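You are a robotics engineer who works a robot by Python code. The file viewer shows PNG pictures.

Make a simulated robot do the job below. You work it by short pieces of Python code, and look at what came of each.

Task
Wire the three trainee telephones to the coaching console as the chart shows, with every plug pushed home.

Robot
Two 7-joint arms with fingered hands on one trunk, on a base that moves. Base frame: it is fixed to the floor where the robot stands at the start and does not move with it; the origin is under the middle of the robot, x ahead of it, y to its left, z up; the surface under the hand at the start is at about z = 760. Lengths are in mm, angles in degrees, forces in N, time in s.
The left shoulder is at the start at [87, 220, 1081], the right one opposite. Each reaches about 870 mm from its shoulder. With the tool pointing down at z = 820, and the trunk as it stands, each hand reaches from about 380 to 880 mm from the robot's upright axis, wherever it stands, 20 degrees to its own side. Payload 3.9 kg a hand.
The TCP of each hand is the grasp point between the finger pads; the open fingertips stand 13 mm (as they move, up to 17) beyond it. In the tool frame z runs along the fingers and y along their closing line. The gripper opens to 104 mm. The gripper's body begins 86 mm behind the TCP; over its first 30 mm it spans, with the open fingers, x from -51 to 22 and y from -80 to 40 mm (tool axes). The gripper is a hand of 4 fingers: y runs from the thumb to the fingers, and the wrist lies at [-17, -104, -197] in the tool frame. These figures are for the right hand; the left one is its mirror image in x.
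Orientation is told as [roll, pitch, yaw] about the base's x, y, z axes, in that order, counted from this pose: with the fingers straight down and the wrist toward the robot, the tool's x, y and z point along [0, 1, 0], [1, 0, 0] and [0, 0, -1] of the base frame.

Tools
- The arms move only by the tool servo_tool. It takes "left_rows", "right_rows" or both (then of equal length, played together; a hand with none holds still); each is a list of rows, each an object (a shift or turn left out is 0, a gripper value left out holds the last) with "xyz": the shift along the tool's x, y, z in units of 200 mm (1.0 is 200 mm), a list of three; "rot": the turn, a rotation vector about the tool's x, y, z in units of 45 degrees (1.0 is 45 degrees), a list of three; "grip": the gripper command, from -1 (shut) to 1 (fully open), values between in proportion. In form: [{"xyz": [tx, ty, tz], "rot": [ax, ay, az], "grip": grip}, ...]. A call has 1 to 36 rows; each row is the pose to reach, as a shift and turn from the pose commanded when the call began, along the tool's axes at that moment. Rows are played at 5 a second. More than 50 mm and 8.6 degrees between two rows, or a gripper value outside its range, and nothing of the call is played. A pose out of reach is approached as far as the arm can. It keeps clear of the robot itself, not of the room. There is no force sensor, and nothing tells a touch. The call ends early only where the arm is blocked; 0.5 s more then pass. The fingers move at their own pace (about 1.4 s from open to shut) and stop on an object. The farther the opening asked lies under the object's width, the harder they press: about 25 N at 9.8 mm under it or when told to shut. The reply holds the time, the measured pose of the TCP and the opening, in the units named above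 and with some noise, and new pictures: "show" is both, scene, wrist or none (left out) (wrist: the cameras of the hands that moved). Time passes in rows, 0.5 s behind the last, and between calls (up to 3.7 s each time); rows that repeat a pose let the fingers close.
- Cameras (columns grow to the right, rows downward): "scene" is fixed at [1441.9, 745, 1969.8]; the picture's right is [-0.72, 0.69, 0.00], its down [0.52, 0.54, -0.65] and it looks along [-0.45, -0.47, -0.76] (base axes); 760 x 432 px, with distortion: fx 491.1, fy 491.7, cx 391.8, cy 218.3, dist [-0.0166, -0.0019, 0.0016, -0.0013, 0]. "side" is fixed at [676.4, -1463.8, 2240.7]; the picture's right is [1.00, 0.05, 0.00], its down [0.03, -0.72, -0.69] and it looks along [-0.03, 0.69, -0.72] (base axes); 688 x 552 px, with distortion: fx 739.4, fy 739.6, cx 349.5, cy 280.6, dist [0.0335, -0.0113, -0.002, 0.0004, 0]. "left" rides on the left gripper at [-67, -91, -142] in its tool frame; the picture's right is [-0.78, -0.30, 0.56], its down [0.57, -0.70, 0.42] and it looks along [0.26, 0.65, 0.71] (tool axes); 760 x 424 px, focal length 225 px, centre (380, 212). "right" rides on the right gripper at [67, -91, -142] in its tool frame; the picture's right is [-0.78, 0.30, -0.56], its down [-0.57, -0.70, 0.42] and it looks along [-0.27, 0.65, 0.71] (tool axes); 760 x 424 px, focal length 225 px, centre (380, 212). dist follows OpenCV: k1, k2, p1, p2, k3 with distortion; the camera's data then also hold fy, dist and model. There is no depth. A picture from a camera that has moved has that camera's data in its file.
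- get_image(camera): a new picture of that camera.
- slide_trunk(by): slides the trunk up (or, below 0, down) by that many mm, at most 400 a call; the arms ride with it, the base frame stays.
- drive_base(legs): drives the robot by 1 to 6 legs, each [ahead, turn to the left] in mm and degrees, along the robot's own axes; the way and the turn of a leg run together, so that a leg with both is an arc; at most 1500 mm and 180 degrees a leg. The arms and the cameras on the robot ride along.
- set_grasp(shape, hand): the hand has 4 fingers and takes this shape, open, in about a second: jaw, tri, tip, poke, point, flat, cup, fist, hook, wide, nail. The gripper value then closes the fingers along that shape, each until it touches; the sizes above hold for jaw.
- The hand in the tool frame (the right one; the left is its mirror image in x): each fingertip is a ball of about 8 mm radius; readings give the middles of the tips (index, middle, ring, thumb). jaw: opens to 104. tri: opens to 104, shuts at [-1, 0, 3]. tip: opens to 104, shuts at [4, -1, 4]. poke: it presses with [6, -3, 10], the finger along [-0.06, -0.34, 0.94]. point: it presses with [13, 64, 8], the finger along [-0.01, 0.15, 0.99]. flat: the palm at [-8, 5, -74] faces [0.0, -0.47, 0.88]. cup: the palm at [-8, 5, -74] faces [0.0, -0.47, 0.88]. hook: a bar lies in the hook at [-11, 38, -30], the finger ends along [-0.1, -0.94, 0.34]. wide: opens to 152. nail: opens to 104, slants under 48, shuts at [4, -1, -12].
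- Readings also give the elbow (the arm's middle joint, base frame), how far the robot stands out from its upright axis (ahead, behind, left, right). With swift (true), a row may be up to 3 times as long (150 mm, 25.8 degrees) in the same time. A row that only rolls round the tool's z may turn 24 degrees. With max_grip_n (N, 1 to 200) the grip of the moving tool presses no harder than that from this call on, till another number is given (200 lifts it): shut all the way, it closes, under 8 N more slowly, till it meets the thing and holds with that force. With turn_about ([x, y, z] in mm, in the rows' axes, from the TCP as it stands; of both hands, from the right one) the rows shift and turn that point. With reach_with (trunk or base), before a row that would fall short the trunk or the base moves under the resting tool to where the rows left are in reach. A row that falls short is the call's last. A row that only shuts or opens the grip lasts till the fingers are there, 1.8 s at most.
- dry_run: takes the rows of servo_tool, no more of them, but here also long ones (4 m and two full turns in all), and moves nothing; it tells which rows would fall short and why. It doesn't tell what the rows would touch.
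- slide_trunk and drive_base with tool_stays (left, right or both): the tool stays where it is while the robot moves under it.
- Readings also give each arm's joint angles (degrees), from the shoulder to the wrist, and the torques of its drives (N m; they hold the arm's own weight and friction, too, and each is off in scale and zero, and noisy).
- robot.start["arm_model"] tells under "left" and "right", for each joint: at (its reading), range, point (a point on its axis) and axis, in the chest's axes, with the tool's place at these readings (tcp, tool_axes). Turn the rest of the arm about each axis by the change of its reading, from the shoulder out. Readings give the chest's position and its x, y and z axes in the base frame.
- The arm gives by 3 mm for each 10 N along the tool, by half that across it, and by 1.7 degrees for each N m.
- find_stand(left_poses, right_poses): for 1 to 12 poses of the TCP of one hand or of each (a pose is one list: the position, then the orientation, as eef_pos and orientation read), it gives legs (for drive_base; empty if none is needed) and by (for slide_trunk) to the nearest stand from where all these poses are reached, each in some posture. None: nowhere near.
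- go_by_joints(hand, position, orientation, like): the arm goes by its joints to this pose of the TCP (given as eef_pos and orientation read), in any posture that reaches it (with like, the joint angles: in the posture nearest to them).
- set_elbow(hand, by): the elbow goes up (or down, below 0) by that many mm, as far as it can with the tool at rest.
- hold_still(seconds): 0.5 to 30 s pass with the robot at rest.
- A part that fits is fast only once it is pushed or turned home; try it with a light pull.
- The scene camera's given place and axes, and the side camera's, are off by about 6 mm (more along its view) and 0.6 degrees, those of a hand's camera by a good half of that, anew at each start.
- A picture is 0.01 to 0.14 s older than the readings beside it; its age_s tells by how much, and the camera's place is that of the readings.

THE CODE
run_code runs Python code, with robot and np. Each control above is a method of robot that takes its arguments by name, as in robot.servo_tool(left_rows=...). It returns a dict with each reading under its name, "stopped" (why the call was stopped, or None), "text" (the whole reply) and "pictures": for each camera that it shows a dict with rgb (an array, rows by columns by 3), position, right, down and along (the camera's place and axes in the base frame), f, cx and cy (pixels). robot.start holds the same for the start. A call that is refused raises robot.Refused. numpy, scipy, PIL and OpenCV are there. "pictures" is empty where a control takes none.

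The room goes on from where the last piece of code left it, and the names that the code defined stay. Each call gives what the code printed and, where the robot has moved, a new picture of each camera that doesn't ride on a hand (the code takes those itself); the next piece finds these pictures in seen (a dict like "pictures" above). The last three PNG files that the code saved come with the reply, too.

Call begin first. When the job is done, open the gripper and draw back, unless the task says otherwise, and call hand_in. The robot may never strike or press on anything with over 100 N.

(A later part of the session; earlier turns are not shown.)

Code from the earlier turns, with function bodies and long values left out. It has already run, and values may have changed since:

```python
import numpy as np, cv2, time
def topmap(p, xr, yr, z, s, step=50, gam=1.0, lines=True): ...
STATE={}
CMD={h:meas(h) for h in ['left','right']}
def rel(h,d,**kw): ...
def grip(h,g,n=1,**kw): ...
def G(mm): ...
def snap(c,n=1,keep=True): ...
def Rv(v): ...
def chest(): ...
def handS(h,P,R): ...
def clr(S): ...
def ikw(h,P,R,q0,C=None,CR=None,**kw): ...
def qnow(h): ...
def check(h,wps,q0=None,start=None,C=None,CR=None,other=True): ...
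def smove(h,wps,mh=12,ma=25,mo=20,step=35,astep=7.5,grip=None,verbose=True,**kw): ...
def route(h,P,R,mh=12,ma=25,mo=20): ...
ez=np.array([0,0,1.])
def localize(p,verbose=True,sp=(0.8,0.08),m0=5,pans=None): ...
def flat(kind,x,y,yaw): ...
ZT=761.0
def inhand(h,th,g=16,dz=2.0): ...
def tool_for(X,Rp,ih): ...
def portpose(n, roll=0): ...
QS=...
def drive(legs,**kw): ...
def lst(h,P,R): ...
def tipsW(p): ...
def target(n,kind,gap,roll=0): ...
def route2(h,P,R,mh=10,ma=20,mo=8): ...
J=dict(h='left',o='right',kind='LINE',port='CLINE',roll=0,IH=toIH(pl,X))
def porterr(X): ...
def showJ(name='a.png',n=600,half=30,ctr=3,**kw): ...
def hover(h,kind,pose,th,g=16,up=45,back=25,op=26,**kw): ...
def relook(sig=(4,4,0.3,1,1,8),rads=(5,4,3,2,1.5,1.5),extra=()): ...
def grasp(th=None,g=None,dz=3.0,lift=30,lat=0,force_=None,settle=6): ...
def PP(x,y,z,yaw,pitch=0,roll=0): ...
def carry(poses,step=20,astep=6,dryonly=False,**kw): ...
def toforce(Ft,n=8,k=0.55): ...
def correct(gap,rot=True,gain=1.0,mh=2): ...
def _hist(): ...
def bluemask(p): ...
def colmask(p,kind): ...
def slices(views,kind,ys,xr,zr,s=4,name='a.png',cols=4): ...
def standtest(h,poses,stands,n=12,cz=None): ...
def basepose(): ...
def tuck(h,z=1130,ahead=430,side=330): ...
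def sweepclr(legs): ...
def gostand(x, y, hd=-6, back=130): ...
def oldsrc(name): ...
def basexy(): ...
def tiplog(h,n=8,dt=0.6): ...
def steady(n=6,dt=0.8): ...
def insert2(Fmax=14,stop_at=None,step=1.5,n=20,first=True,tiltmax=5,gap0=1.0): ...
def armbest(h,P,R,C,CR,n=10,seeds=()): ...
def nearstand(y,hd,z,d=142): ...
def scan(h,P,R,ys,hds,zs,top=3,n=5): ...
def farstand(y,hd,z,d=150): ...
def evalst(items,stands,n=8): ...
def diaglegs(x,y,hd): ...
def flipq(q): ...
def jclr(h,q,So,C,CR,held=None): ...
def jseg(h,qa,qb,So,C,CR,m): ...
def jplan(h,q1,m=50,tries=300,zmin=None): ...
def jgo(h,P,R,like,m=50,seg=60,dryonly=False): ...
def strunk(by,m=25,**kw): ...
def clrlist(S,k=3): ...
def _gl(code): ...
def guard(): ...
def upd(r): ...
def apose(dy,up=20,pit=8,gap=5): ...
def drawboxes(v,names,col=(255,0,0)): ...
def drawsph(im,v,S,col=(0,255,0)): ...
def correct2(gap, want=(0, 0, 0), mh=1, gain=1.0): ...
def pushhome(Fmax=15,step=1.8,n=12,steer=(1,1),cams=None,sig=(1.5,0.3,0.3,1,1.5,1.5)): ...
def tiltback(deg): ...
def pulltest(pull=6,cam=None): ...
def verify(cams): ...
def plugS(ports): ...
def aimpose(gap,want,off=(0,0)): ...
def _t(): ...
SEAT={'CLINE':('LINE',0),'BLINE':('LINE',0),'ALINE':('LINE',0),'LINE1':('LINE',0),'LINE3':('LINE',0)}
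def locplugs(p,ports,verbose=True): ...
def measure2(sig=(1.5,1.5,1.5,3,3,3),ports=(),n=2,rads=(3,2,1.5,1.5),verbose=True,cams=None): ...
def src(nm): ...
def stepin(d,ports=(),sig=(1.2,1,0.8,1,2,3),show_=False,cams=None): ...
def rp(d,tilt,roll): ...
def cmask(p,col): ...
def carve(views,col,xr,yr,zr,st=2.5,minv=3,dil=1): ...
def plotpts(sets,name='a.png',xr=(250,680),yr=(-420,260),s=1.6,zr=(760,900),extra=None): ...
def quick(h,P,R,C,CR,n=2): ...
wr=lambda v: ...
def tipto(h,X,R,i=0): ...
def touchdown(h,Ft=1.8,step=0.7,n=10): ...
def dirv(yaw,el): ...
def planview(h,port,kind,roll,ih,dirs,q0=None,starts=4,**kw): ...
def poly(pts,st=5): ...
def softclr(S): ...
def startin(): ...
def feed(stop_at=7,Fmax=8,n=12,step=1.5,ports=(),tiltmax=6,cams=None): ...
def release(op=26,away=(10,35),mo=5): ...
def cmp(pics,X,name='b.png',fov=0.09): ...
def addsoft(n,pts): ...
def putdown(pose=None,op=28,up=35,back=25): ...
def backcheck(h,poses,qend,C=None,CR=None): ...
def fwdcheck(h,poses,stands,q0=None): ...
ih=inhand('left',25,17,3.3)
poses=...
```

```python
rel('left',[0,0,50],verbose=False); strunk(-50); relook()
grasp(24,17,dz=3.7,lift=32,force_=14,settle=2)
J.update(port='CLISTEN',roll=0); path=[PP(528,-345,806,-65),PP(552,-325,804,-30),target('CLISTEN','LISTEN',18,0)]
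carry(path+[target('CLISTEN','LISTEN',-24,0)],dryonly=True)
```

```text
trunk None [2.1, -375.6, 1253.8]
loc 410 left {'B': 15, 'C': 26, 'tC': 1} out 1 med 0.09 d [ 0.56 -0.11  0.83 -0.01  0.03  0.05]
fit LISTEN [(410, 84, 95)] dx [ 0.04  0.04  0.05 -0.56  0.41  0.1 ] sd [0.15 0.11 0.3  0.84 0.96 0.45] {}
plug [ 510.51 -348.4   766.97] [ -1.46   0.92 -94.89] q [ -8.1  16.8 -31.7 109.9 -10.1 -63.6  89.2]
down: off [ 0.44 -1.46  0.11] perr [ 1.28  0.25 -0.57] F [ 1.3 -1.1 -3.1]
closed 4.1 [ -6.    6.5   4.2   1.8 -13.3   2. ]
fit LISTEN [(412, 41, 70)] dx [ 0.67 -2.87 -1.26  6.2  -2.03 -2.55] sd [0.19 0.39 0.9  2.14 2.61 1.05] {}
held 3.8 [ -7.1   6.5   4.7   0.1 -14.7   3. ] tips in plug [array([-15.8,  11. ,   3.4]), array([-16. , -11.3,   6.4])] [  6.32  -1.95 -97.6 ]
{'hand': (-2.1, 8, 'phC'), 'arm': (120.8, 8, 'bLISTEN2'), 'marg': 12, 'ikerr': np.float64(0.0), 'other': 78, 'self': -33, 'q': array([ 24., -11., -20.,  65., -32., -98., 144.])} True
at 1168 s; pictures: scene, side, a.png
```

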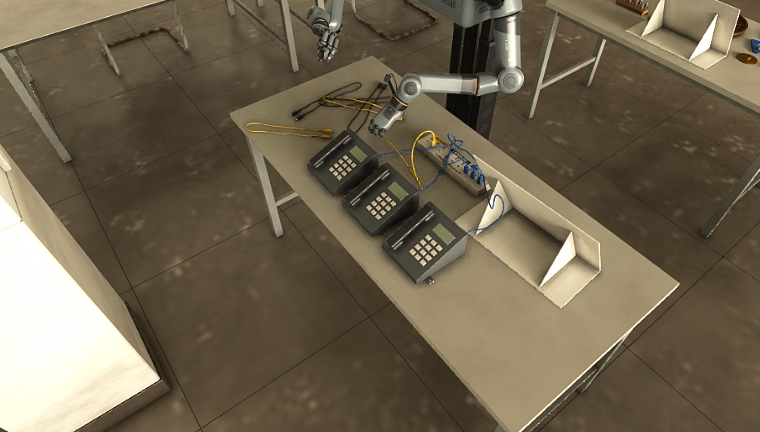

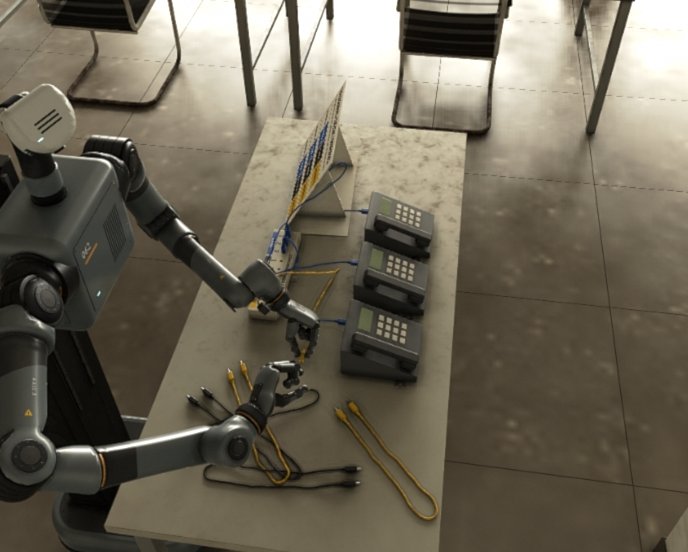

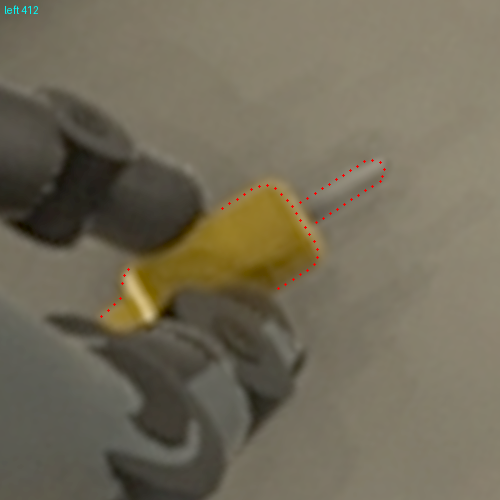

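```python
steady(3)
carry(path,step=10,astep=4,mh=10)
steady(2)
VW=planview('left','CLISTEN','LISTEN',0,J['IH'],[(-110,25),(-125,15)],starts=5)
for P,R,q in VW:
    w=route2('right',P,R); print(None if w is None else check('right',w))
```

```text
[[0.1, -2.2, -0.0, -3.8], [0.5, -1.4, -0.0, -2.1], [-0.2, -0.4, -0.0, -0.6]]
left at [553.3, -311.6, 805.8] [-19.6, 10.6, 102.8] err [ 0.09 -0.91  0.77] [-0.11  0.09  0.1 ] q [18.7, -0.1, -35.3, 78.0, -18.2, -106.1, 151.7] gap 4.4
   clr (32.6, 0, 'table') (120.8, 8, 'bLISTEN2') now arm (153.0, 9, 'phC')
[[0.7, -1.7, 0.0, -3.7], [0.6, -1.5, 0.0, -3.6]]
holder q [  21.   -0.  -34.   75.  -17. -105.  151.] err 0.0 arm (145.0, 9, 'phC') self 29
  0 (-110, 25) cost 4.78 pen 0.0 L 172 yaw -128 el 21 sep 55 [ 679. -382.  888.] [ 42.  24. -74.  63.  60.  39.  -8.]
  1 (-110, 25) cost 4.78 pen 0.0 L 191 yaw -121 el 14 sep 62 [ 671. -418.  916.] [ 29.  25. -56.  73.  39.  32. -33.]
  2 (-125, 15) cost 4.60 pen 0.0 L 151 yaw -127 el 4 sep 72 [ 674. -398.  898.] [ 29.  12. -53.  55.  30.  47. -25.]
  3 (-125, 15) cost 4.73 pen 0.0 L 190 yaw -116 el 13 sep 62 [ 451. -314.  835.] [ 35.  30. -70.  68. -48.  57. -51.]
{'hand': (23.2, 0, 'hsC'), 'arm': (84.4, 9, 'table'), 'marg': 35, 'ikerr': np.float64(0.0), 'other': 33, 'self': 140, 'q': array([ 38.,  22., -67.,  62.,  50.,  36.,  -4.])}
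{'hand': (62.7, 0, 'hsC'), 'arm': (99.9, 9, 'table'), 'marg': 35, 'ikerr': np.float64(0.0), 'other': 22, 'self': 139, 'q': array([ 29.,  26., -57.,  74.,  40.,  32., -34.])}
{'hand': (26.6, 37, 'table'), 'arm': (52.9, 9, 'table'), 'marg': 35, 'ikerr': np.float64(0.0), 'other': 22, 'self': 109, 'q': array([ 33.,  16., -62.,  57.,  44.,  49., -31.])}
{'hand': (34.5, 4, 'table'), 'arm': (119.2, 9, 'table'), 'marg': 35, 'ikerr': np.float64(0.0), 'other': 16, 'self': 186, 'q': array([ 44.,  34., -86.,  71., -29.,  50., -59.])}
at 1178 s; pictures: scene, side
```

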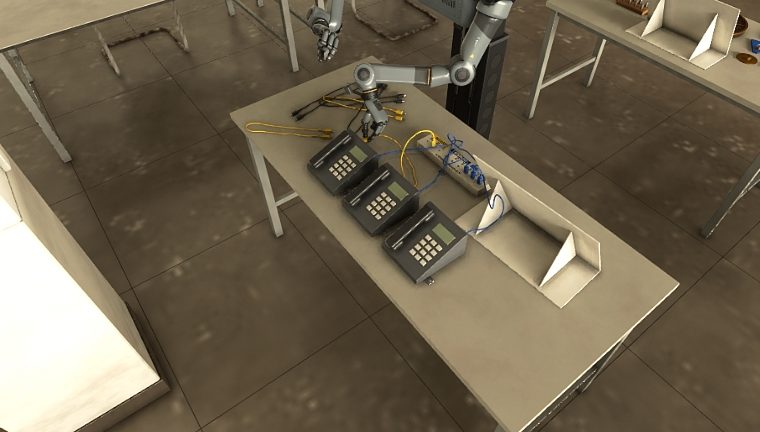

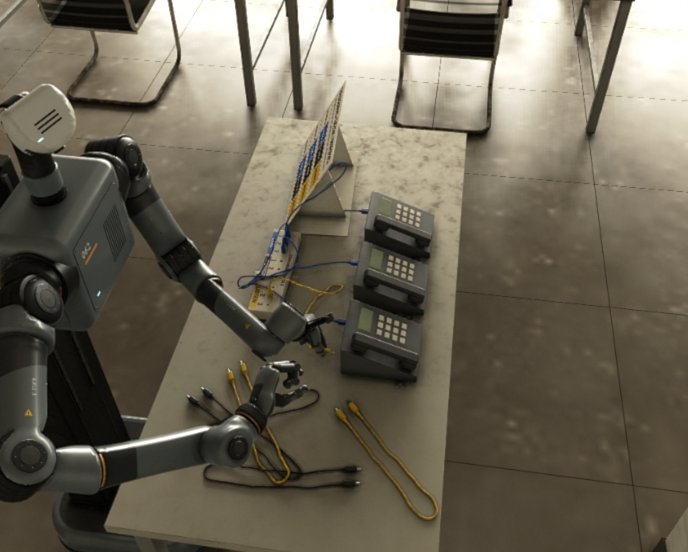

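```python
P,R,q=VW[1]; smove('right',route2('right',P,R),mh=10,ma=20,mo=8,verbose=False)
measure2(sig=(2,2,2,6,8,6),rads=(6,5,4,3,2,1.5,1.5)); showJ(n=650,half=35); print(np.array(STATE['left_fingertips'])[[0,3]].ravel(),STATE['left_finger_gap'])
print('tips in plug',[(J['X'][1].T@(t-J['X'][0])).round(1) for t in tipsW(J['vs'][0])])
```

```text
loc 413 left {'con': 7, 'tC': 2, 'kC': 12} out 2 med 0.14 d [ 0.16 -0.2  -0.39 -0.01  0.03  0.01]
loc 414 right {'C': 13} out 0 med 0.22 d [-0.54 -0.04  0.92  0.03  0.03 -0.01]
fit LISTEN [(413, 59, 74), (414, 114, 183)] dx [  1.2    0.07   0.84 -10.58   2.14   0.57] sd [0.05 0.09 0.04 0.68 0.12 0.36] {}
   TIP (in, y, z) [-16.31  -0.21  -0.54] ANG [-10.69   2.14   0.58] thumb [0.2, -15.6, 3.3]
[ -6.4   6.6   4.2   0.2 -15.6   3.3] 4.3
tips in plug [array([-17.8,  10.1,   4.5]), array([-17.2, -13. ,   2.9])]
at 1180 s; pictures: scene, side, a.png
```

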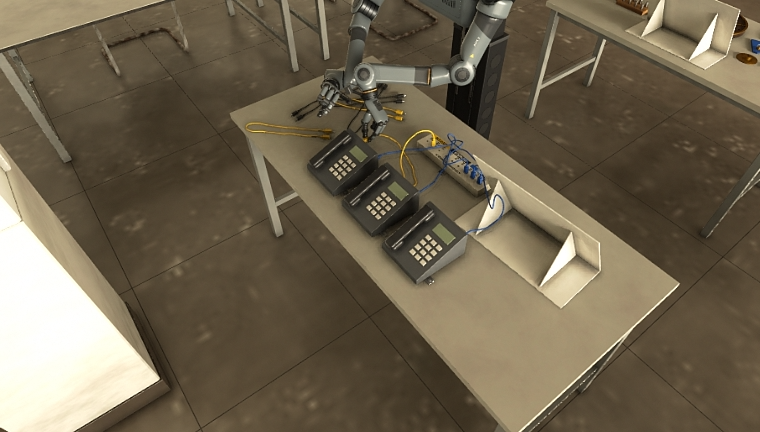

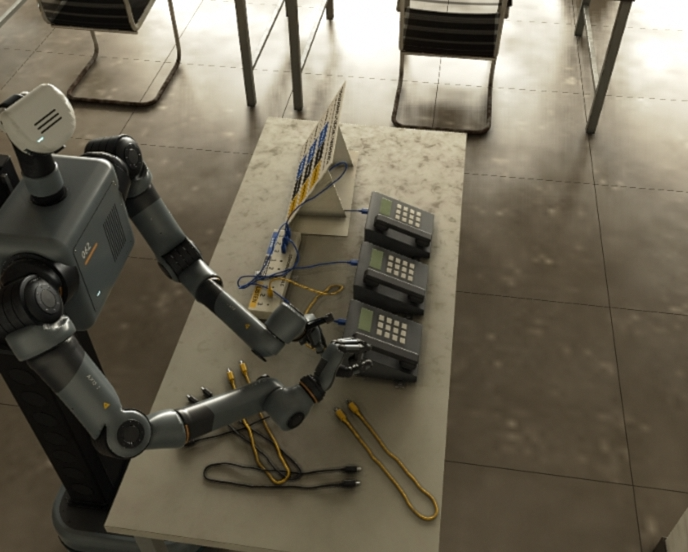

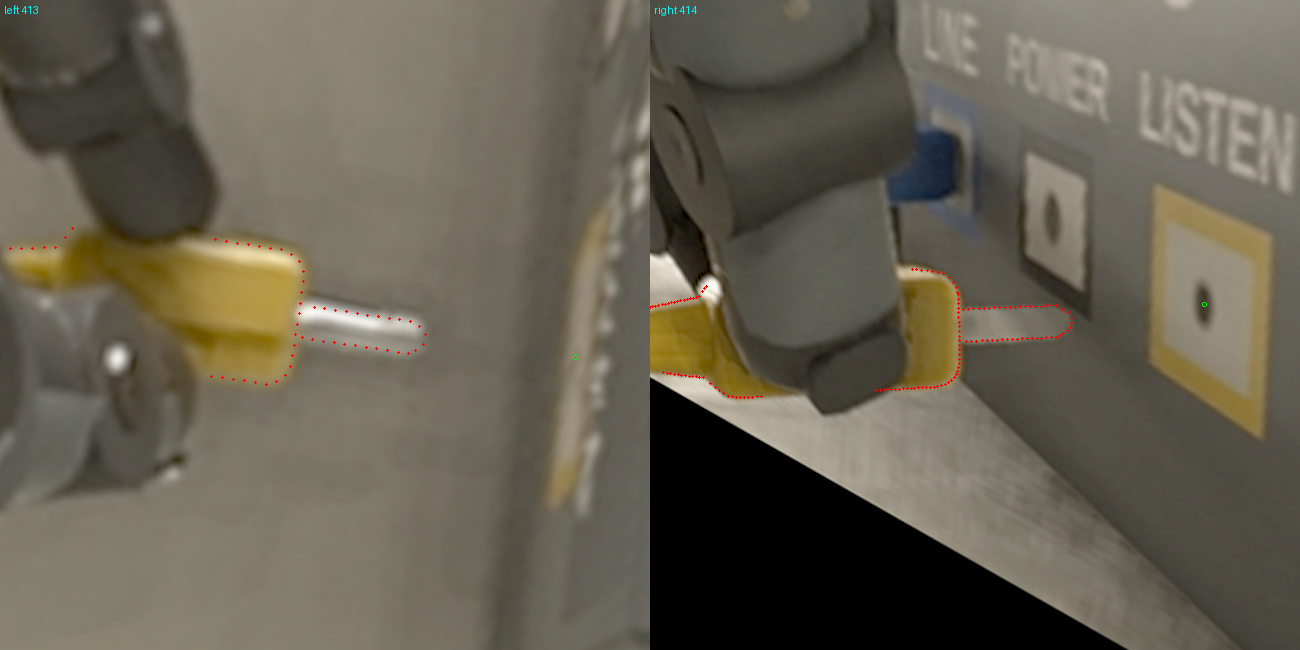

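```python
def align(ports=(),cams=None):
    correct(3.5); measure2(verbose=False,ports=ports,cams=cams); correct(2,gain=0.7); measure2(verbose=False,ports=ports,cams=cams)
align(); tip,ang=porterr(J['X'])
if np.linalg.norm(tip[1:])<1.5 and np.linalg.norm(ang[1:])<3:
    startin(); print(feed(6.5,8))
showJ(n=650,half=28)
```

```text
to home: clr (10.1, 8, 'phC') (139.3, 9, 'phC') other 18 marg 11
   TIP (in, y, z) [-4.23 -0.61 -0.17] ANG [-6.99  0.32 -1.77] thumb [0.2, -15.6, 3.3]
   to home: clr (9.2, 8, 'phC') (138.2, 9, 'hsC') other 18 marg 11
   TIP (in, y, z) [-1.86 -1.38 -0.33] ANG [-5.62 -0.06 -0.97] thumb [0.2, -15.6, 3.3]
   TIP (in, y, z) [-0.6   0.18  0.46] ANG [-5.91  0.17 -0.66] thumb [0.2, -15.6, 3.3]
      adv 1.5 F [-0.3 -0.4  0.5] gap 4.4
   TIP (in, y, z) [0.96 0.22 0.33] ANG [-5.92  0.18 -0.8 ] thumb [0.2, -15.6, 3.3]
      adv 3.0 F [-0.4 -0.5  0.5] gap 4.4
   TIP (in, y, z) [ 2.24 -0.44  0.44] ANG [-6.05 -0.4  -2.09] thumb [0.2, -15.6, 3.3]
      adv 4.5 F [ 0.7  0.2 -0.3] gap 4.4
   TIP (in, y, z) [ 3.27 -0.27  0.13] ANG [-5.76  0.37 -1.49] thumb [0.9, -14.4, 3.3]
      adv 6.0 F [ 0.9 -0.6 -0.5] gap 4.4
   TIP (in, y, z) [ 3.86 -0.4  -0.01] ANG [-5.4   0.98 -2.12] thumb [0.6, -14.3, 2.8]
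      adv 7.5 F [ 1.9 -1.7  0.2] gap 4.6
   TIP (in, y, z) [ 4.24 -0.49  0.54] ANG [-5.54  0.86 -1.57] thumb [0.6, -14.3, 2.8]
      adv 9.0 F [ 3.  -2.5  0.5] gap 4.2
   TIP (in, y, z) [ 6.35 -0.42  0.49] ANG [-5.52  0.62 -1.02] thumb [0.6, -14.3, 2.8]
      adv 10.5 F [ 3.1 -1.3  0.2] gap 4.2
   TIP (in, y, z) [ 7.56  0.15 -0.3 ] ANG [-5.2   0.41 -0.07] thumb [0.6, -14.3, 2.8]
      adv 12.0 F [ 4.  -1.6  0.4] gap 4.2
True
at 1192 s; pictures: scene, side, a.png
```

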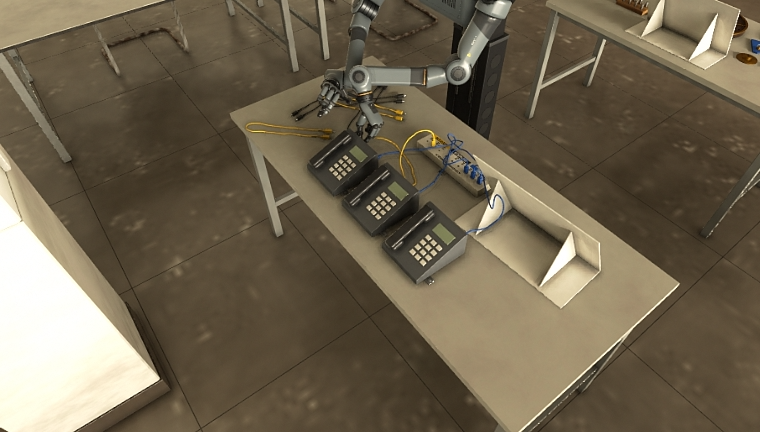

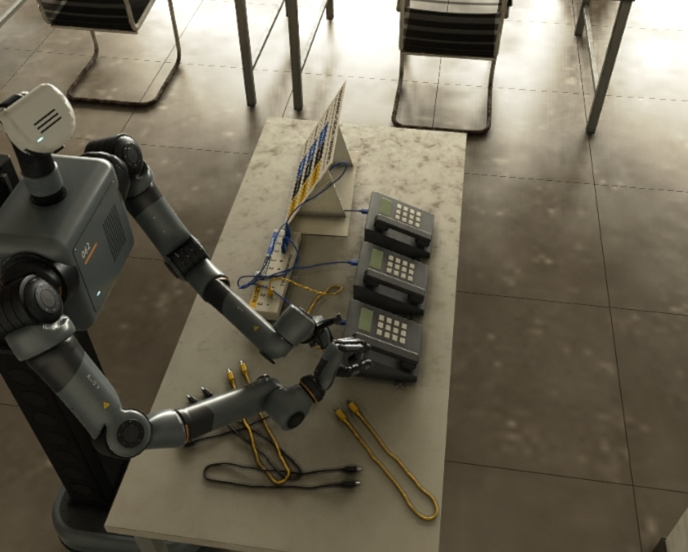

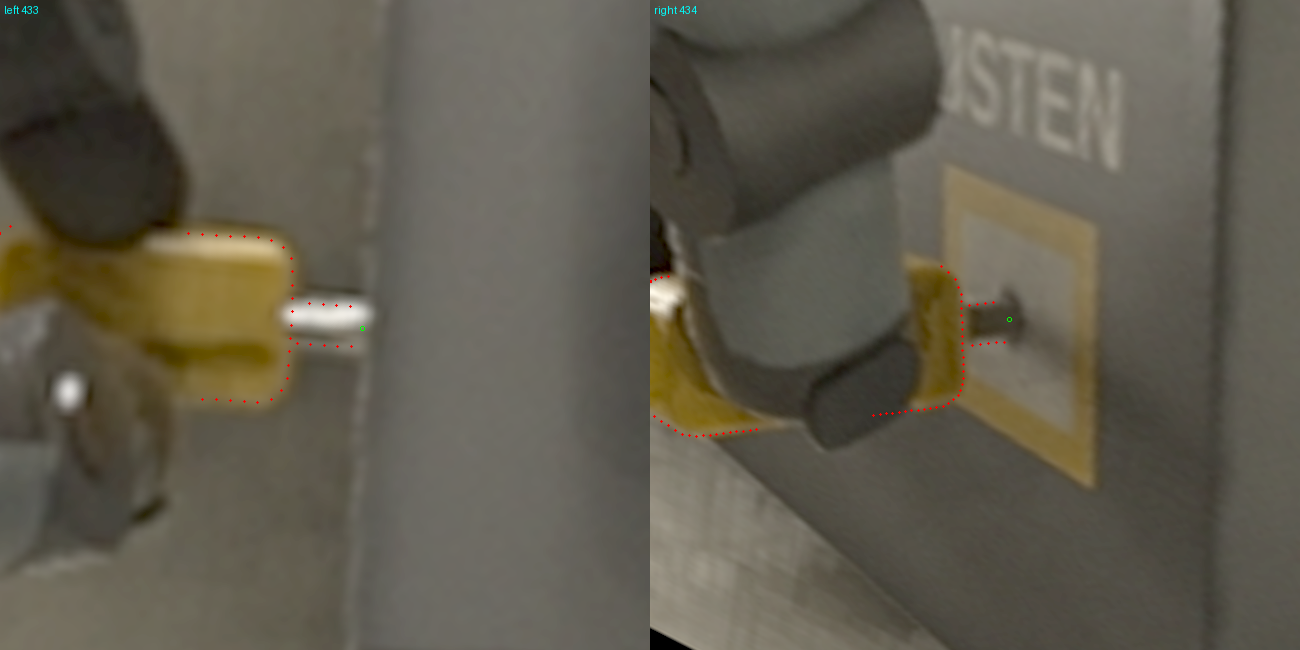

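```python
grip('left',-1,2,max_grip_n=19)
print(feed(13.2,14.5,n=11)); showJ(n=650,half=28)
```

```text
TIP (in, y, z) [ 7.99  0.1  -0.49] ANG [-4.39  0.27 -0.81] thumb [0.6, -14.3, 2.8]
      adv 13.5 F [ 5.9 -0.9 -0.5] gap 3.5
   TIP (in, y, z) [ 8.78 -0.   -0.13] ANG [-3.66  0.27 -0.85] thumb [0.6, -14.3, 2.8]
      adv 15.0 F [ 6.8 -1.8 -0.1] gap 3.5
   TIP (in, y, z) [ 9.44 -0.03  0.07] ANG [-2.87 -0.27 -1.28] thumb [0.4, -13.2, 2.9]
      adv 16.5 F [ 9.5 -2.  -0.6] gap 3.5
   TIP (in, y, z) [ 9.99 -0.06  0.32] ANG [-2.43  0.76 -0.5 ] thumb [0.4, -13.2, 2.9]
      adv 18.0 F [11.9 -1.8 -0.8] gap 3.5
   TIP (in, y, z) [12.57 -0.01  0.36] ANG [-2.83  0.08 -0.21] thumb [0.4, -14.3, 2.6]
      adv 19.5 F [ 9.3 -1.4 -0.9] gap 3.5
   TIP (in, y, z) [13.46 -0.1   0.21] ANG [-2.92 -0.19 -0.4 ] thumb [0.4, -14.3, 2.6]
      adv 21.0 F [ 9.1 -1.9 -0.7] gap 3.5
True
at 1199 s; pictures: scene, side, a.png
```

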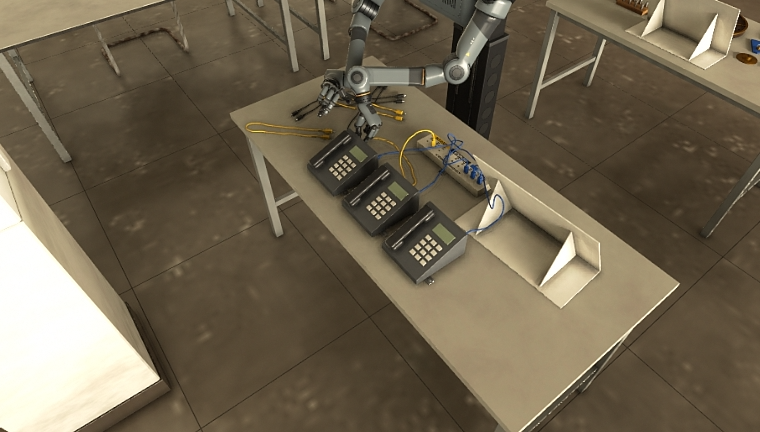

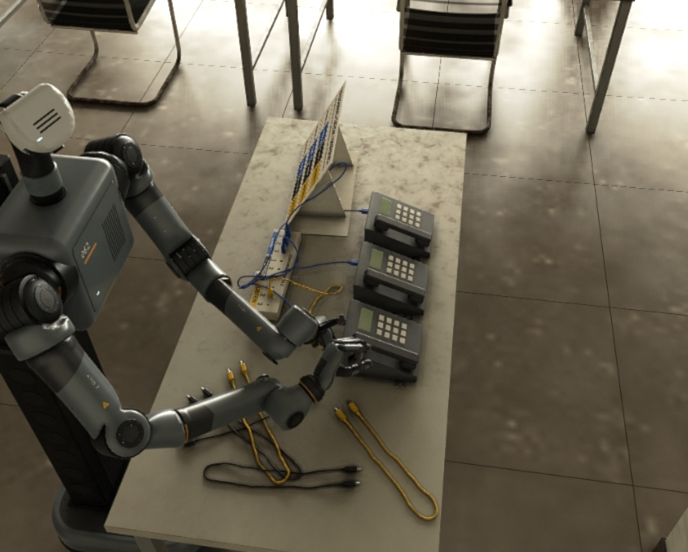

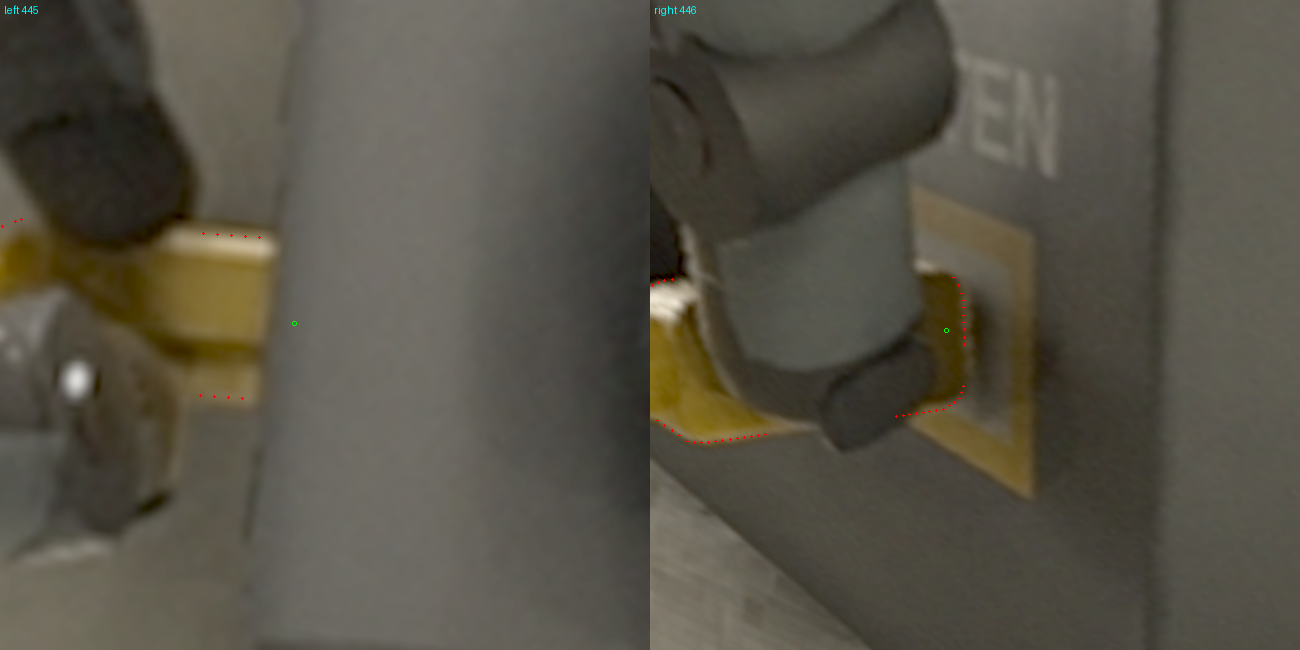

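```python
def seat(pull=5.5,push=12.5,op=26,away=(10,35),cams=None,mo=5):
    h=J['h']; o=J['o']; Xp,Rp=portpose(J['port'],J['roll']); pics=[]; Fs=[]
    for Ft in (push,-pull,push):
        Fs.append(toforce(Ft,n=12)[0].round(1)); upd(robot.hold_still(seconds=0.5)); pics.append(localize(snap(o),False))
    toforce(1.5); print('forces',Fs); release(op,away,mo); verify(cams or (h,o)); SEAT[J['port']]=(J['kind'],J['roll'])
    cmp(pics+[J['vs'][-1]],Xp-Rp[:,0]*3,fov=15/np.linalg.norm(pics[0]['position']-Xp))
seat()
```

```text
forces [np.float64(13.3), np.float64(-5.4), np.float64(11.4)]
away (14.0, 8, 'phC') 26
fit LISTEN [(450, 26, 39), (451, 126, 158)] dx [ 0.24  0.03 -0.1  -3.79  0.15  0.01] sd [0.09 0.12 0.04 0.53 0.22 0.7 ] {}
SEATED gap -0.26 (array([13.54,  0.04, -0.17]), array([-3.79,  0.15,  0.01]))
at 1213 s; pictures: scene, side, a.png, b.png
```

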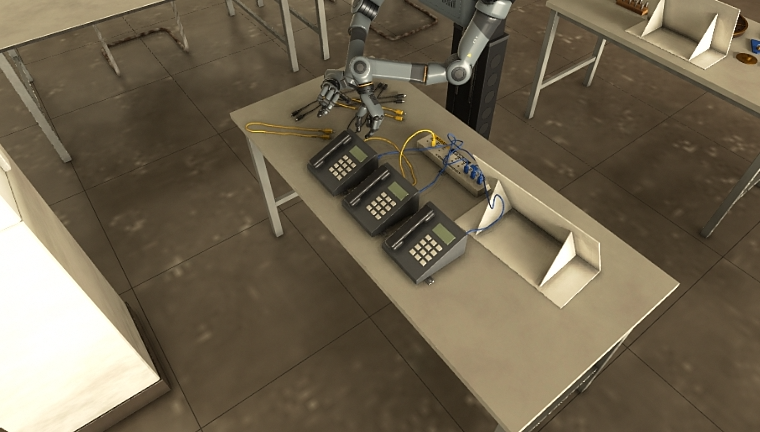

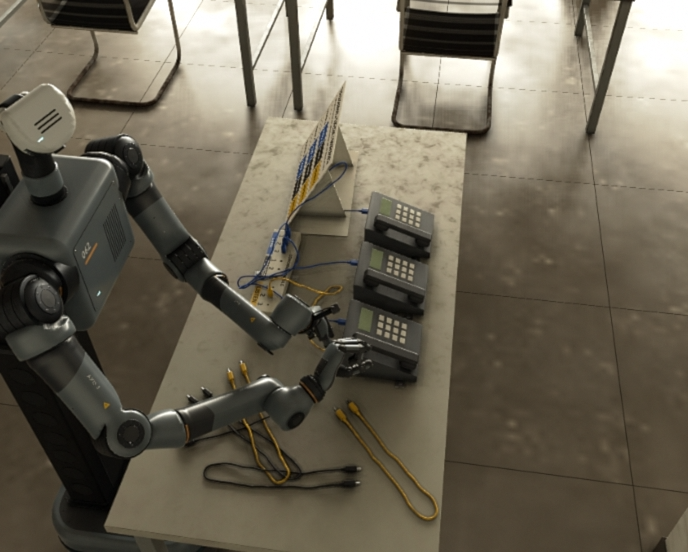

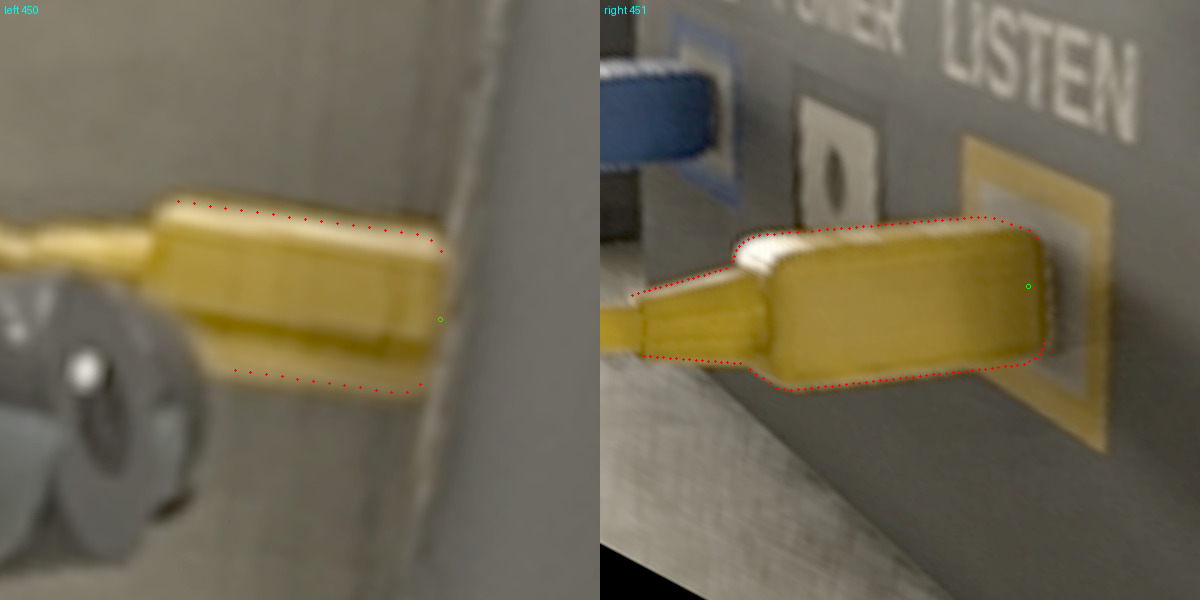

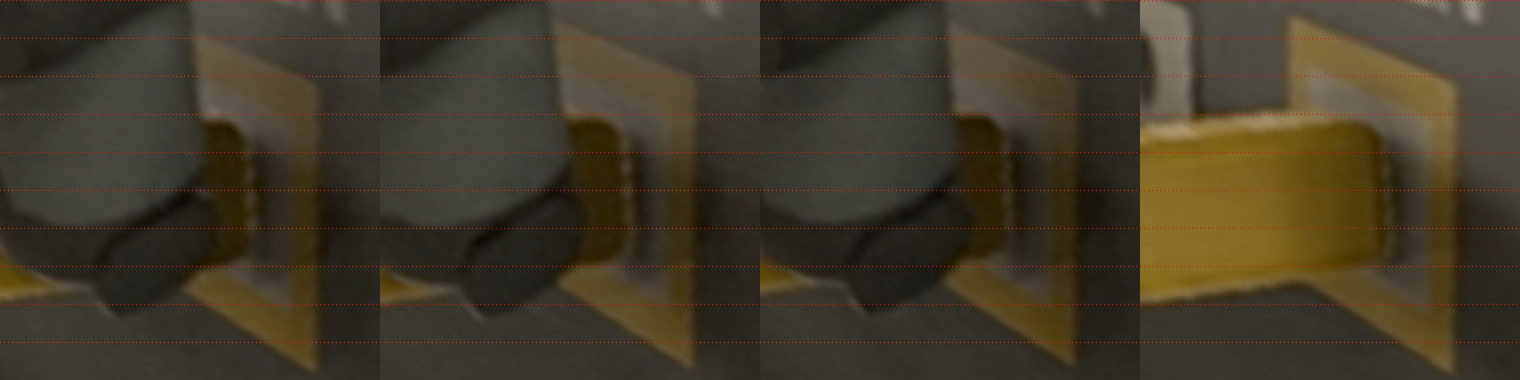

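```python
P,R=CMD['right']; w=[(P+np.array([-10,-60,50]),R),(P+np.array([-120,-200,150]),R)]; print(check('right',w)); smove('right',w,mo=10,verbose=False)
P,R=CMD['left']; Rn=Rv([0,0,-45])@R; w=[(P+np.array([-10,0,60]),R),(P+np.array([-40,60,170]),Rn)]; print(check('left',w)); smove('left',w,verbose=False)
for pt in ('ALISTEN','APOWER'):
  for hh in ('right','left'):
    for th in (12,22,33):
        print(pt,hh,th,[(r,)+clr(handS(hh,*tool_for(*target(pt,pt[1:],10,r),inhand(hh,th,17,3)))[3:8].tolist() and np.delete(handS(hh,*tool_for(*target(pt,pt[1:],10,r),inhand(hh,th,17,3))),[0,1,2,8,9,10],0)) for r in (0,20,35,50)])
```

```text
{'hand': (75.8, 37, 'table'), 'arm': (111.6, 9, 'table'), 'marg': 26, 'ikerr': np.float64(0.0), 'other': 42, 'self': 148, 'q': array([  3.,  71., -34., 118.,  43.,  31., -20.])}
{'hand': (21.5, 8, 'phC'), 'arm': (150.4, 3, 'table'), 'marg': 2, 'ikerr': np.float64(0.0), 'other': 135, 'self': 0, 'q': array([  12.,    8.,  -22.,  124.,  -16., -112.,   91.])}
ALISTEN right 12 [(0, -17.7, 29, 'chart'), (20, -32.6, 29, 'chart'), (35, -10.0, 29, 'chart'), (50, 20.5, 0, 'table')]
ALISTEN right 22 [(0, -41.9, 29, 'chart'), (20, -59.0, 29, 'chart'), (35, -21.4, 29, 'chart'), (50, 19.3, 0, 'table')]
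ALISTEN right 33 [(0, -54.9, 29, 'chart'), (20, -37.5, 29, 'chart'), (35, -22.8, 29, 'chart'), (50, 17.6, 0, 'table')]
ALISTEN left 12 [(0, 31.7, 7, 'phA'), (20, 32.6, 5, 'phA'), (35, 19.5, 30, 'phB'), (50, -22.9, 30, 'phB')]
ALISTEN left 22 [(0, 37.4, 5, 'phA'), (20, 37.8, 5, 'phA'), (35, 27.8, 30, 'phB'), (50, -5.0, 31, 'phB')]
ALISTEN left 33 [(0, 35.3, 15, 'chartbase'), (20, 40.0, 15, 'chartbase'), (35, 34.9, 5, 'table'), (50, 2.3, 29, 'console')]
APOWER right 12 [(0, -11.5, 29, 'chart'), (20, -25.3, 29, 'chart'), (35, -28.9, 29, 'chart'), (50, 0.4, 29, 'chart')]
APOWER right 22 [(0, -35.6, 29, 'chart'), (20, -52.7, 29, 'chart'), (35, -57.1, 29, 'chart'), (50, -15.3, 29, 'chart')]
APOWER right 33 [(0, -56.9, 29, 'chart'), (20, -43.8, 29, 'chart'), (35, -38.6, 29, 'chart'), (50, -25.4, 29, 'chart')]
APOWER left 12 [(0, 18.1, 0, 'bALINE'), (20, 26.2, 7, 'phA'), (35, 19.5, 30, 'phB'), (50, -22.9, 30, 'phB')]
APOWER left 22 [(0, 14.8, 14, 'gus84_5'), (20, 30.4, 0, 'bALINE'), (35, 26.5, 30, 'phB'), (50, -9.3, 31, 'phB')]
APOWER left 33 [(0, 7.3, 28, 'chart'), (20, 27.8, 0, 'bALINE'), (35, 33.6, 17, 'chartbase'), (50, 5.9, 29, 'console')]
at 1218 s; pictures: scene, side
```

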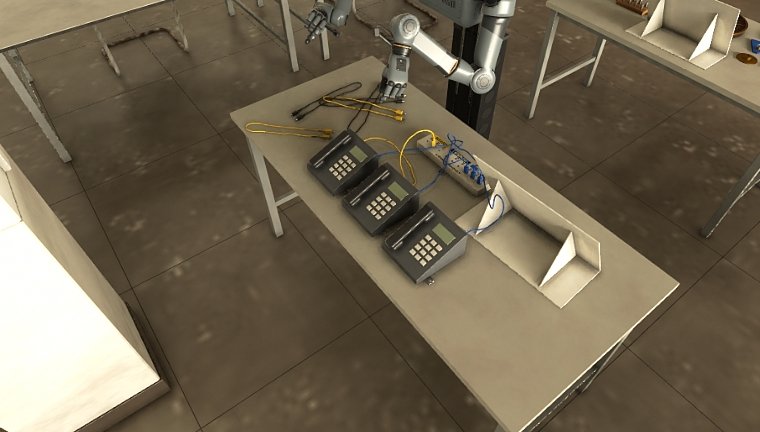

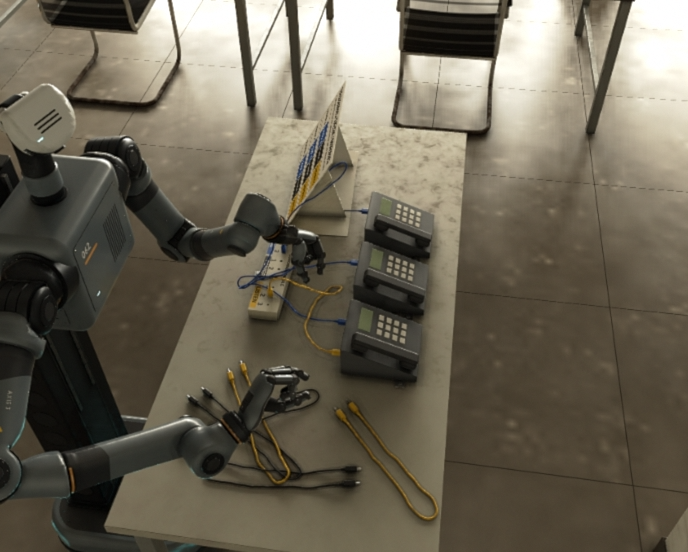

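```python
h='left'
items=[(pt[:2]+'%d/%d'%(th,r),tool_for(*target(pt,pt[1:],-12,r),inhand(h,th,17,3))) for pt in ('ALISTEN','APOWER') for th,r in ((22,5),(22,22),(33,22))]
print([n for n,_ in items])
for y in (-150,-280,-400):
  for hd in (-6,10):
      for z in (1150,1300):
        C,CR=nearstand(y,hd,z,145); out=[armbest(h,P,R,C,CR,4,QS) for n,(P,R) in items]
        print((round(C[0]),y,hd,z),[o and o[0] for o in out],out[1] and out[1][2],out[4] and out[4][2])
```

```text
['AL22/5', 'AL22/22', 'AL33/22', 'AP22/5', 'AP22/22', 'AP33/22']
(34, -150, -6, 1150) [41, 37, 67, 33, 32, 36] [70, 53, -90, 87, -138, 106, -15] [99, 42, -139, 82, -106, 78, -4]
(34, -150, -6, 1300) [76, 76, 69, 37, 70, 58] [21, 18, -42, 60, -24, -96, 153] [17, 16, -29, 58, -34, -88, 146]
(34, -150, 10, 1150) [53, 32, 65, 44, 34, 36] [68, 29, -79, 71, -153, 107, -29] [36, 18, -49, 72, -17, -105, 137]
(34, -150, 10, 1300) [76, 74, 59, 45, 77, 54] [37, -1, -51, 34, -24, -87, 154] [35, 0, -39, 33, -35, -80, 149]
(20, -280, -6, 1150) [68, 86, 86, 49, 45, 66] [89, 60, -125, 84, -123, 80, -11] [17, 49, -33, 87, -6, -97, 138]
(20, -280, -6, 1300) [91, 90, 89, 54, 80, 78] [59, 46, -101, 58, -142, 78, -14] [18, 32, -34, 56, -19, -78, 148]
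(20, -280, 10, 1150) [72, 61, 82, 51, 47, 62] [50, 40, -73, 80, 13, -100, 152] [29, -11, 21, 83, 115, 69, -93]
(20, -280, 10, 1300) [94, 96, 69, 56, 88, 75] [34, 7, -37, 34, -32, -74, 146] [38, 10, -37, 27, -30, -67, 147]
(7, -400, -6, 1150) [91, 67, 61, 50, 59, 36] [15, 54, -30, 83, -2, -88, 137] [16, 56, -30, 75, 0, -80, 135]
(7, -400, -6, 1300) [106, 98, 86, 67, 93, 79] [19, 35, -32, 49, -17, -69, 146] [24, 36, -32, 37, -17, -60, 146]
(7, -400, 10, 1150) [92, 83, 51, 65, 78, 44] [72, 50, -93, 61, -143, 76, -37] [55, 50, -81, 64, 21, -76, 148]
(7, -400, 10, 1300) [103, 86, 88, None, None, 70] [43, -1, 44, 40, 92, 47, -66] None
at 1218 s; pictures: none, as the robot has not moved
```

```python
for st in ((-95,-366,-6,1280),(2,-376,-6,1280)):
    C,CR=np.array([st[0],st[1],st[3]],float),Rv([0,0,st[2]]); print(st)
    for xy in ((330,-330),(450,-400),(280,-150)):
        print('  left',xy,[(yaw,(lambda b:b and b[0])(armbest('left',*tool_for(*flat('LISTEN',*xy,yaw),inhand('left',22,17,3)),C,CR,4,QS))) for yaw in (30,60,90,115,140,170)])
    ih=inhand('right',33,18,3.3)
    print('  right pick',armbest('right',*tool_for(*flat('LISTEN',355,-340,115),ih),C,CR,4,QS))
    for r in (0,30,60): print('  right L3',r,armbest('right',*tool_for(*target('LISTEN3','LISTEN',-10,r),ih),C,CR,4,QS),clrlist(handS('right',*tool_for(*target('LISTEN3','LISTEN',-13.8,r),ih)),3))
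```

```text
(-95, -366, -6, 1280)
  left (330, -330) [(30, 102), (60, 130), (90, 123), (115, 149), (140, 143), (170, 98)]
  left (450, -400) [(30, None), (60, None), (90, None), (115, None), (140, None), (170, None)]
  left (280, -150) [(30, 115), (60, 142), (90, 105), (115, 86), (140, 84), (170, 110)]
  right pick (147, 147, [51, 39, -103, 89, -4, -17, 126])
  right L3 0 (76, 116, [43, -2, -98, 57, -51, -44, 63]) [(-1.2, 2, 'pLISTEN2'), (2.0, 2, 'bLISTEN2'), (9.9, 0, 'console')]
  right L3 30 (121, 121, [56, 8, -98, 57, -107, -19, 119]) [(8.0, 0, 'pLISTEN2'), (9.9, 0, 'console'), (13.2, 0, 'bLISTEN2')]
  right L3 60 (113, 122, [61, 5, -112, 52, 31, 38, -22]) [(9.9, 0, 'console'), (15.6, 0, 'pLISTEN2'), (20.3, 0, 'bLISTEN2')]
(2, -376, -6, 1280)
  left (330, -330) [(30, 80), (60, 136), (90, 152), (115, 143), (140, 145), (170, 104)]
  left (450, -400) [(30, 88), (60, 77), (90, 67), (115, 85), (140, 69), (170, 92)]
  left (280, -150) [(30, 67), (60, 77), (90, 101), (115, 84), (140, 87), (170, 112)]
  right pick (119, 142, [34, 43, -94, 103, -9, -29, 115])
  right L3 0 (26, 122, [64, -10, -129, 72, -22, -70, 77]) [(-1.2, 2, 'pLISTEN2'), (2.0, 2, 'bLISTEN2'), (9.9, 0, 'console')]
  right L3 30 (105, 118, [49, 11, -104, 73, -77, -27, 82]) [(8.0, 0, 'pLISTEN2'), (9.9, 0, 'console'), (13.2, 0, 'bLISTEN2')]
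  right L3 60 (118, 118, [48, 15, -100, 74, 13, 20, -24]) [(9.9, 0, 'console'), (15.6, 0, 'pLISTEN2'), (20.3, 0, 'bLISTEN2')]
at 1218 s; pictures: none, as the robot has not moved
```

```python
P,R=CMD['left']; w=[(P+np.array([-60,170,60]),Rv([0,0,-30])@R)]; print(check('left',w)); smove('left',w,verbose=False)
drive([[-40,0]])
pY=flat('LISTEN',355.6,-340.4,115); P,R=tool_for(*pY,inhand('right',33,18,2.8)); print(qnow('right')); lst('right',P+ez*45,R)
w=route('right',P+ez*45-pY[1][:,0]*25,R); print(None if w is None else check('right',w))
```

```text
{'hand': (167.9, 0, 'phC'), 'arm': (155.4, 3, 'table'), 'marg': 2, 'ikerr': np.float64(0.0), 'other': 292, 'self': 76, 'q': array([   3.,   23.,   18.,  141.,   31., -113.,   51.])}
drive None [-37.2, -371.6, -5.4] [-36.5, -371.6, 1254.1]
[  3.   70.6 -33.4 117.6  42.6  30.6 -19.9]
    30 183.5 152 [ 41.  49. -91. 114.   6. -34. 106.]
    26 191.6 173 [  66.   47. -116.  110.  -12.  -28.  146.]
    26 176.8 124 [  19.   40.  -51.  105. -138.   42. -131.]
    26 175.2 111 [  14.   37.  -46.  104. -138.   45. -137.]
{'hand': (45.7, 8, 'table'), 'arm': (162.0, 6, 'table'), 'marg': 13, 'ikerr': np.float64(0.0), 'other': 333, 'self': -21, 'q': array([-13.,  -1., -30., 113.,  16., -66.,  18.])}
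at 1222 s; pictures: scene, side
```

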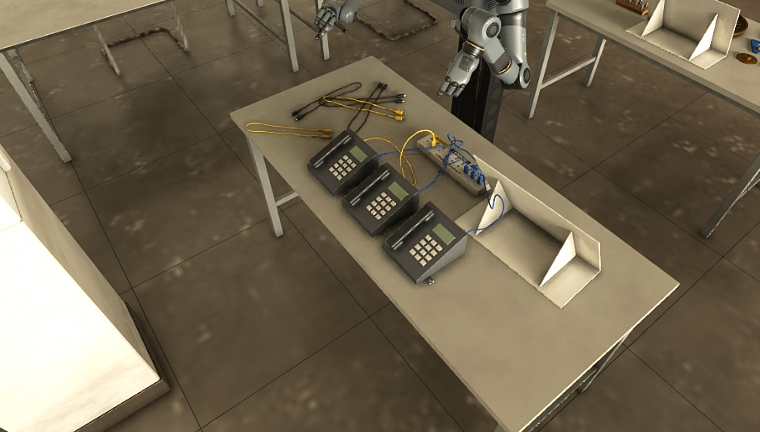

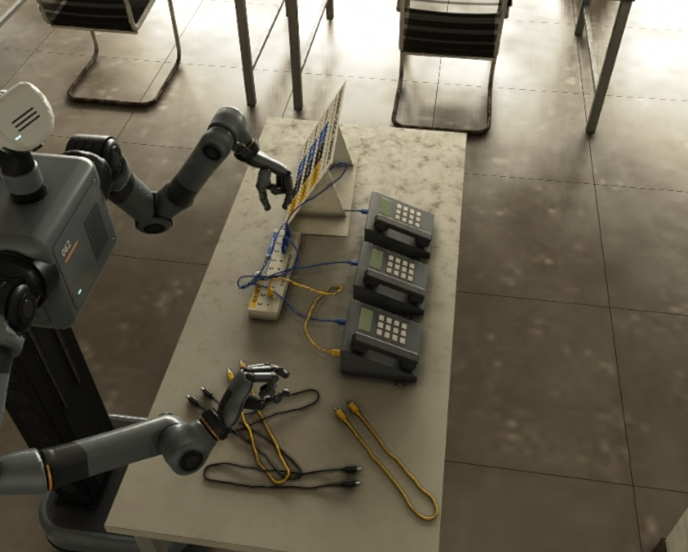

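```python
jgo('right',P+ez*110-pY[1][:,0]*25,R,[25,40,-68,112,10,-42,80])
hover('right','LISTEN',pY,33,g=18,up=42,back=28,op=26)
p=J['vs'][0]; topmap(p,(230,470),(-520,-260),ZT+6,3,50,gam=0.6,lines=False).save('b.png')
```

```text
jgo [[3, 71, -33, 118, 43, 31, -20], [26, 51, -67, 126, 24, -46, 80]] 111
   now [ 23.8  49.3 -64.7 125.7  24.8 -47.7  77.3]
loc 452 right {'con': 6, 'B': 17, 'C': 23} out 4 med 0.14 d [-0.26  0.35  0.35  0.02 -0.05  0.01]
fit LISTEN [(452, 56, 84)] dx [-0.56 -0.4  -0.03 -0.2   0.36 -0.52] sd [0.17 0.15 0.3  0.94 0.93 0.55] {}
plug [ 356.3  -340.69  766.95] [ -0.2    0.36 114.48] q [ 20.3  45.3 -67.6 115.3  20.1 -39.6  75.2]
at 1226 s; pictures: scene, side, a.png, b.png
```

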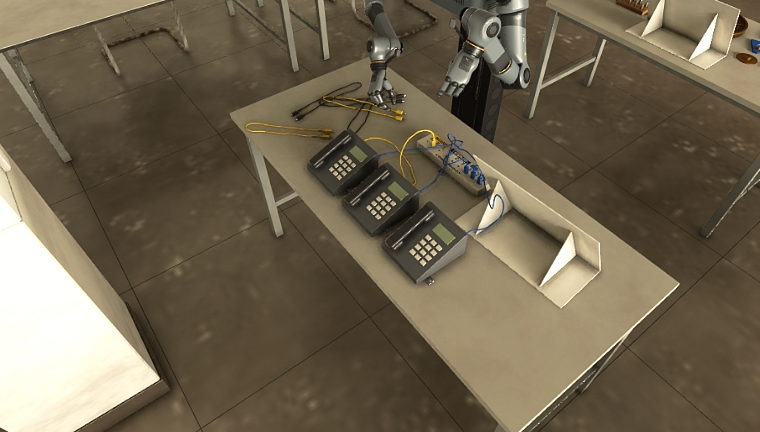

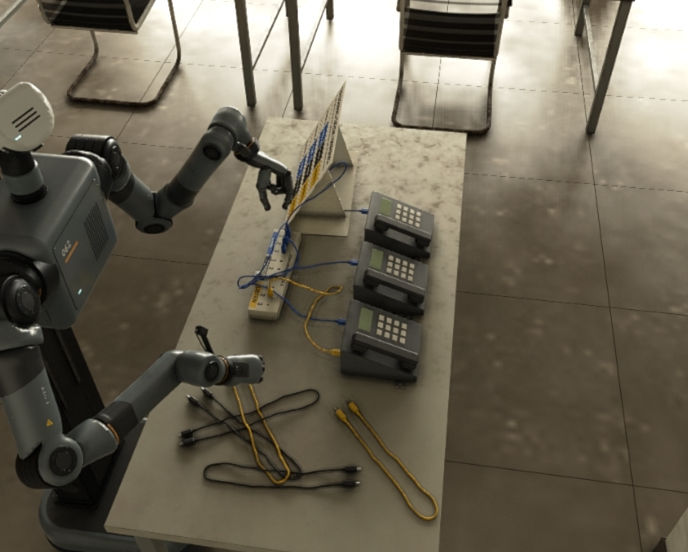

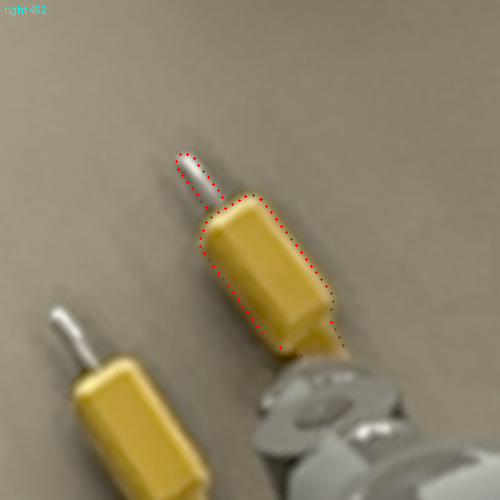

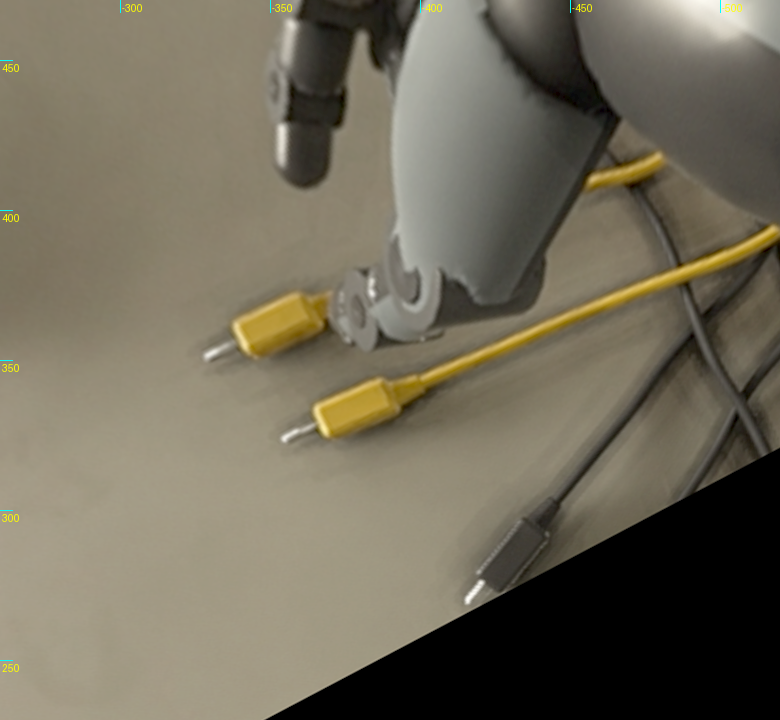

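```python
grip('right',G(22),2)
grasp(33,18,dz=3.6,lift=32,force_=14,settle=2); steady(3)
```

```text
down: off [-1.26  0.41  0.95] perr [-0.53  0.87  0.74] F [ 1.4  2.3 -4.8]
closed 6.3 [  6.9   8.8   4.1  -1.2 -11.7   2.9]
fit LISTEN [(454, 56, 69)] dx [ 1.09 -0.28 -0.51 -1.16  0.76  0.12] sd [0.19 0.45 0.91 2.36 1.79 0.96] {}
held 5.1 [  7.1  10.6   5.1   0.8 -13.    2.8] tips in plug [array([-17.6, -11.6,   2.8]), array([-18. ,  12.9,   4.9])] [ -1.27   0.69 114.86]
[[-0.1, 0.8, -0.0, 1.6], [-0.7, 2.0, -0.0, 3.7], [-0.7, 2.0, -0.0, 3.7]]
at 1239 s; pictures: scene, side, a.png
```

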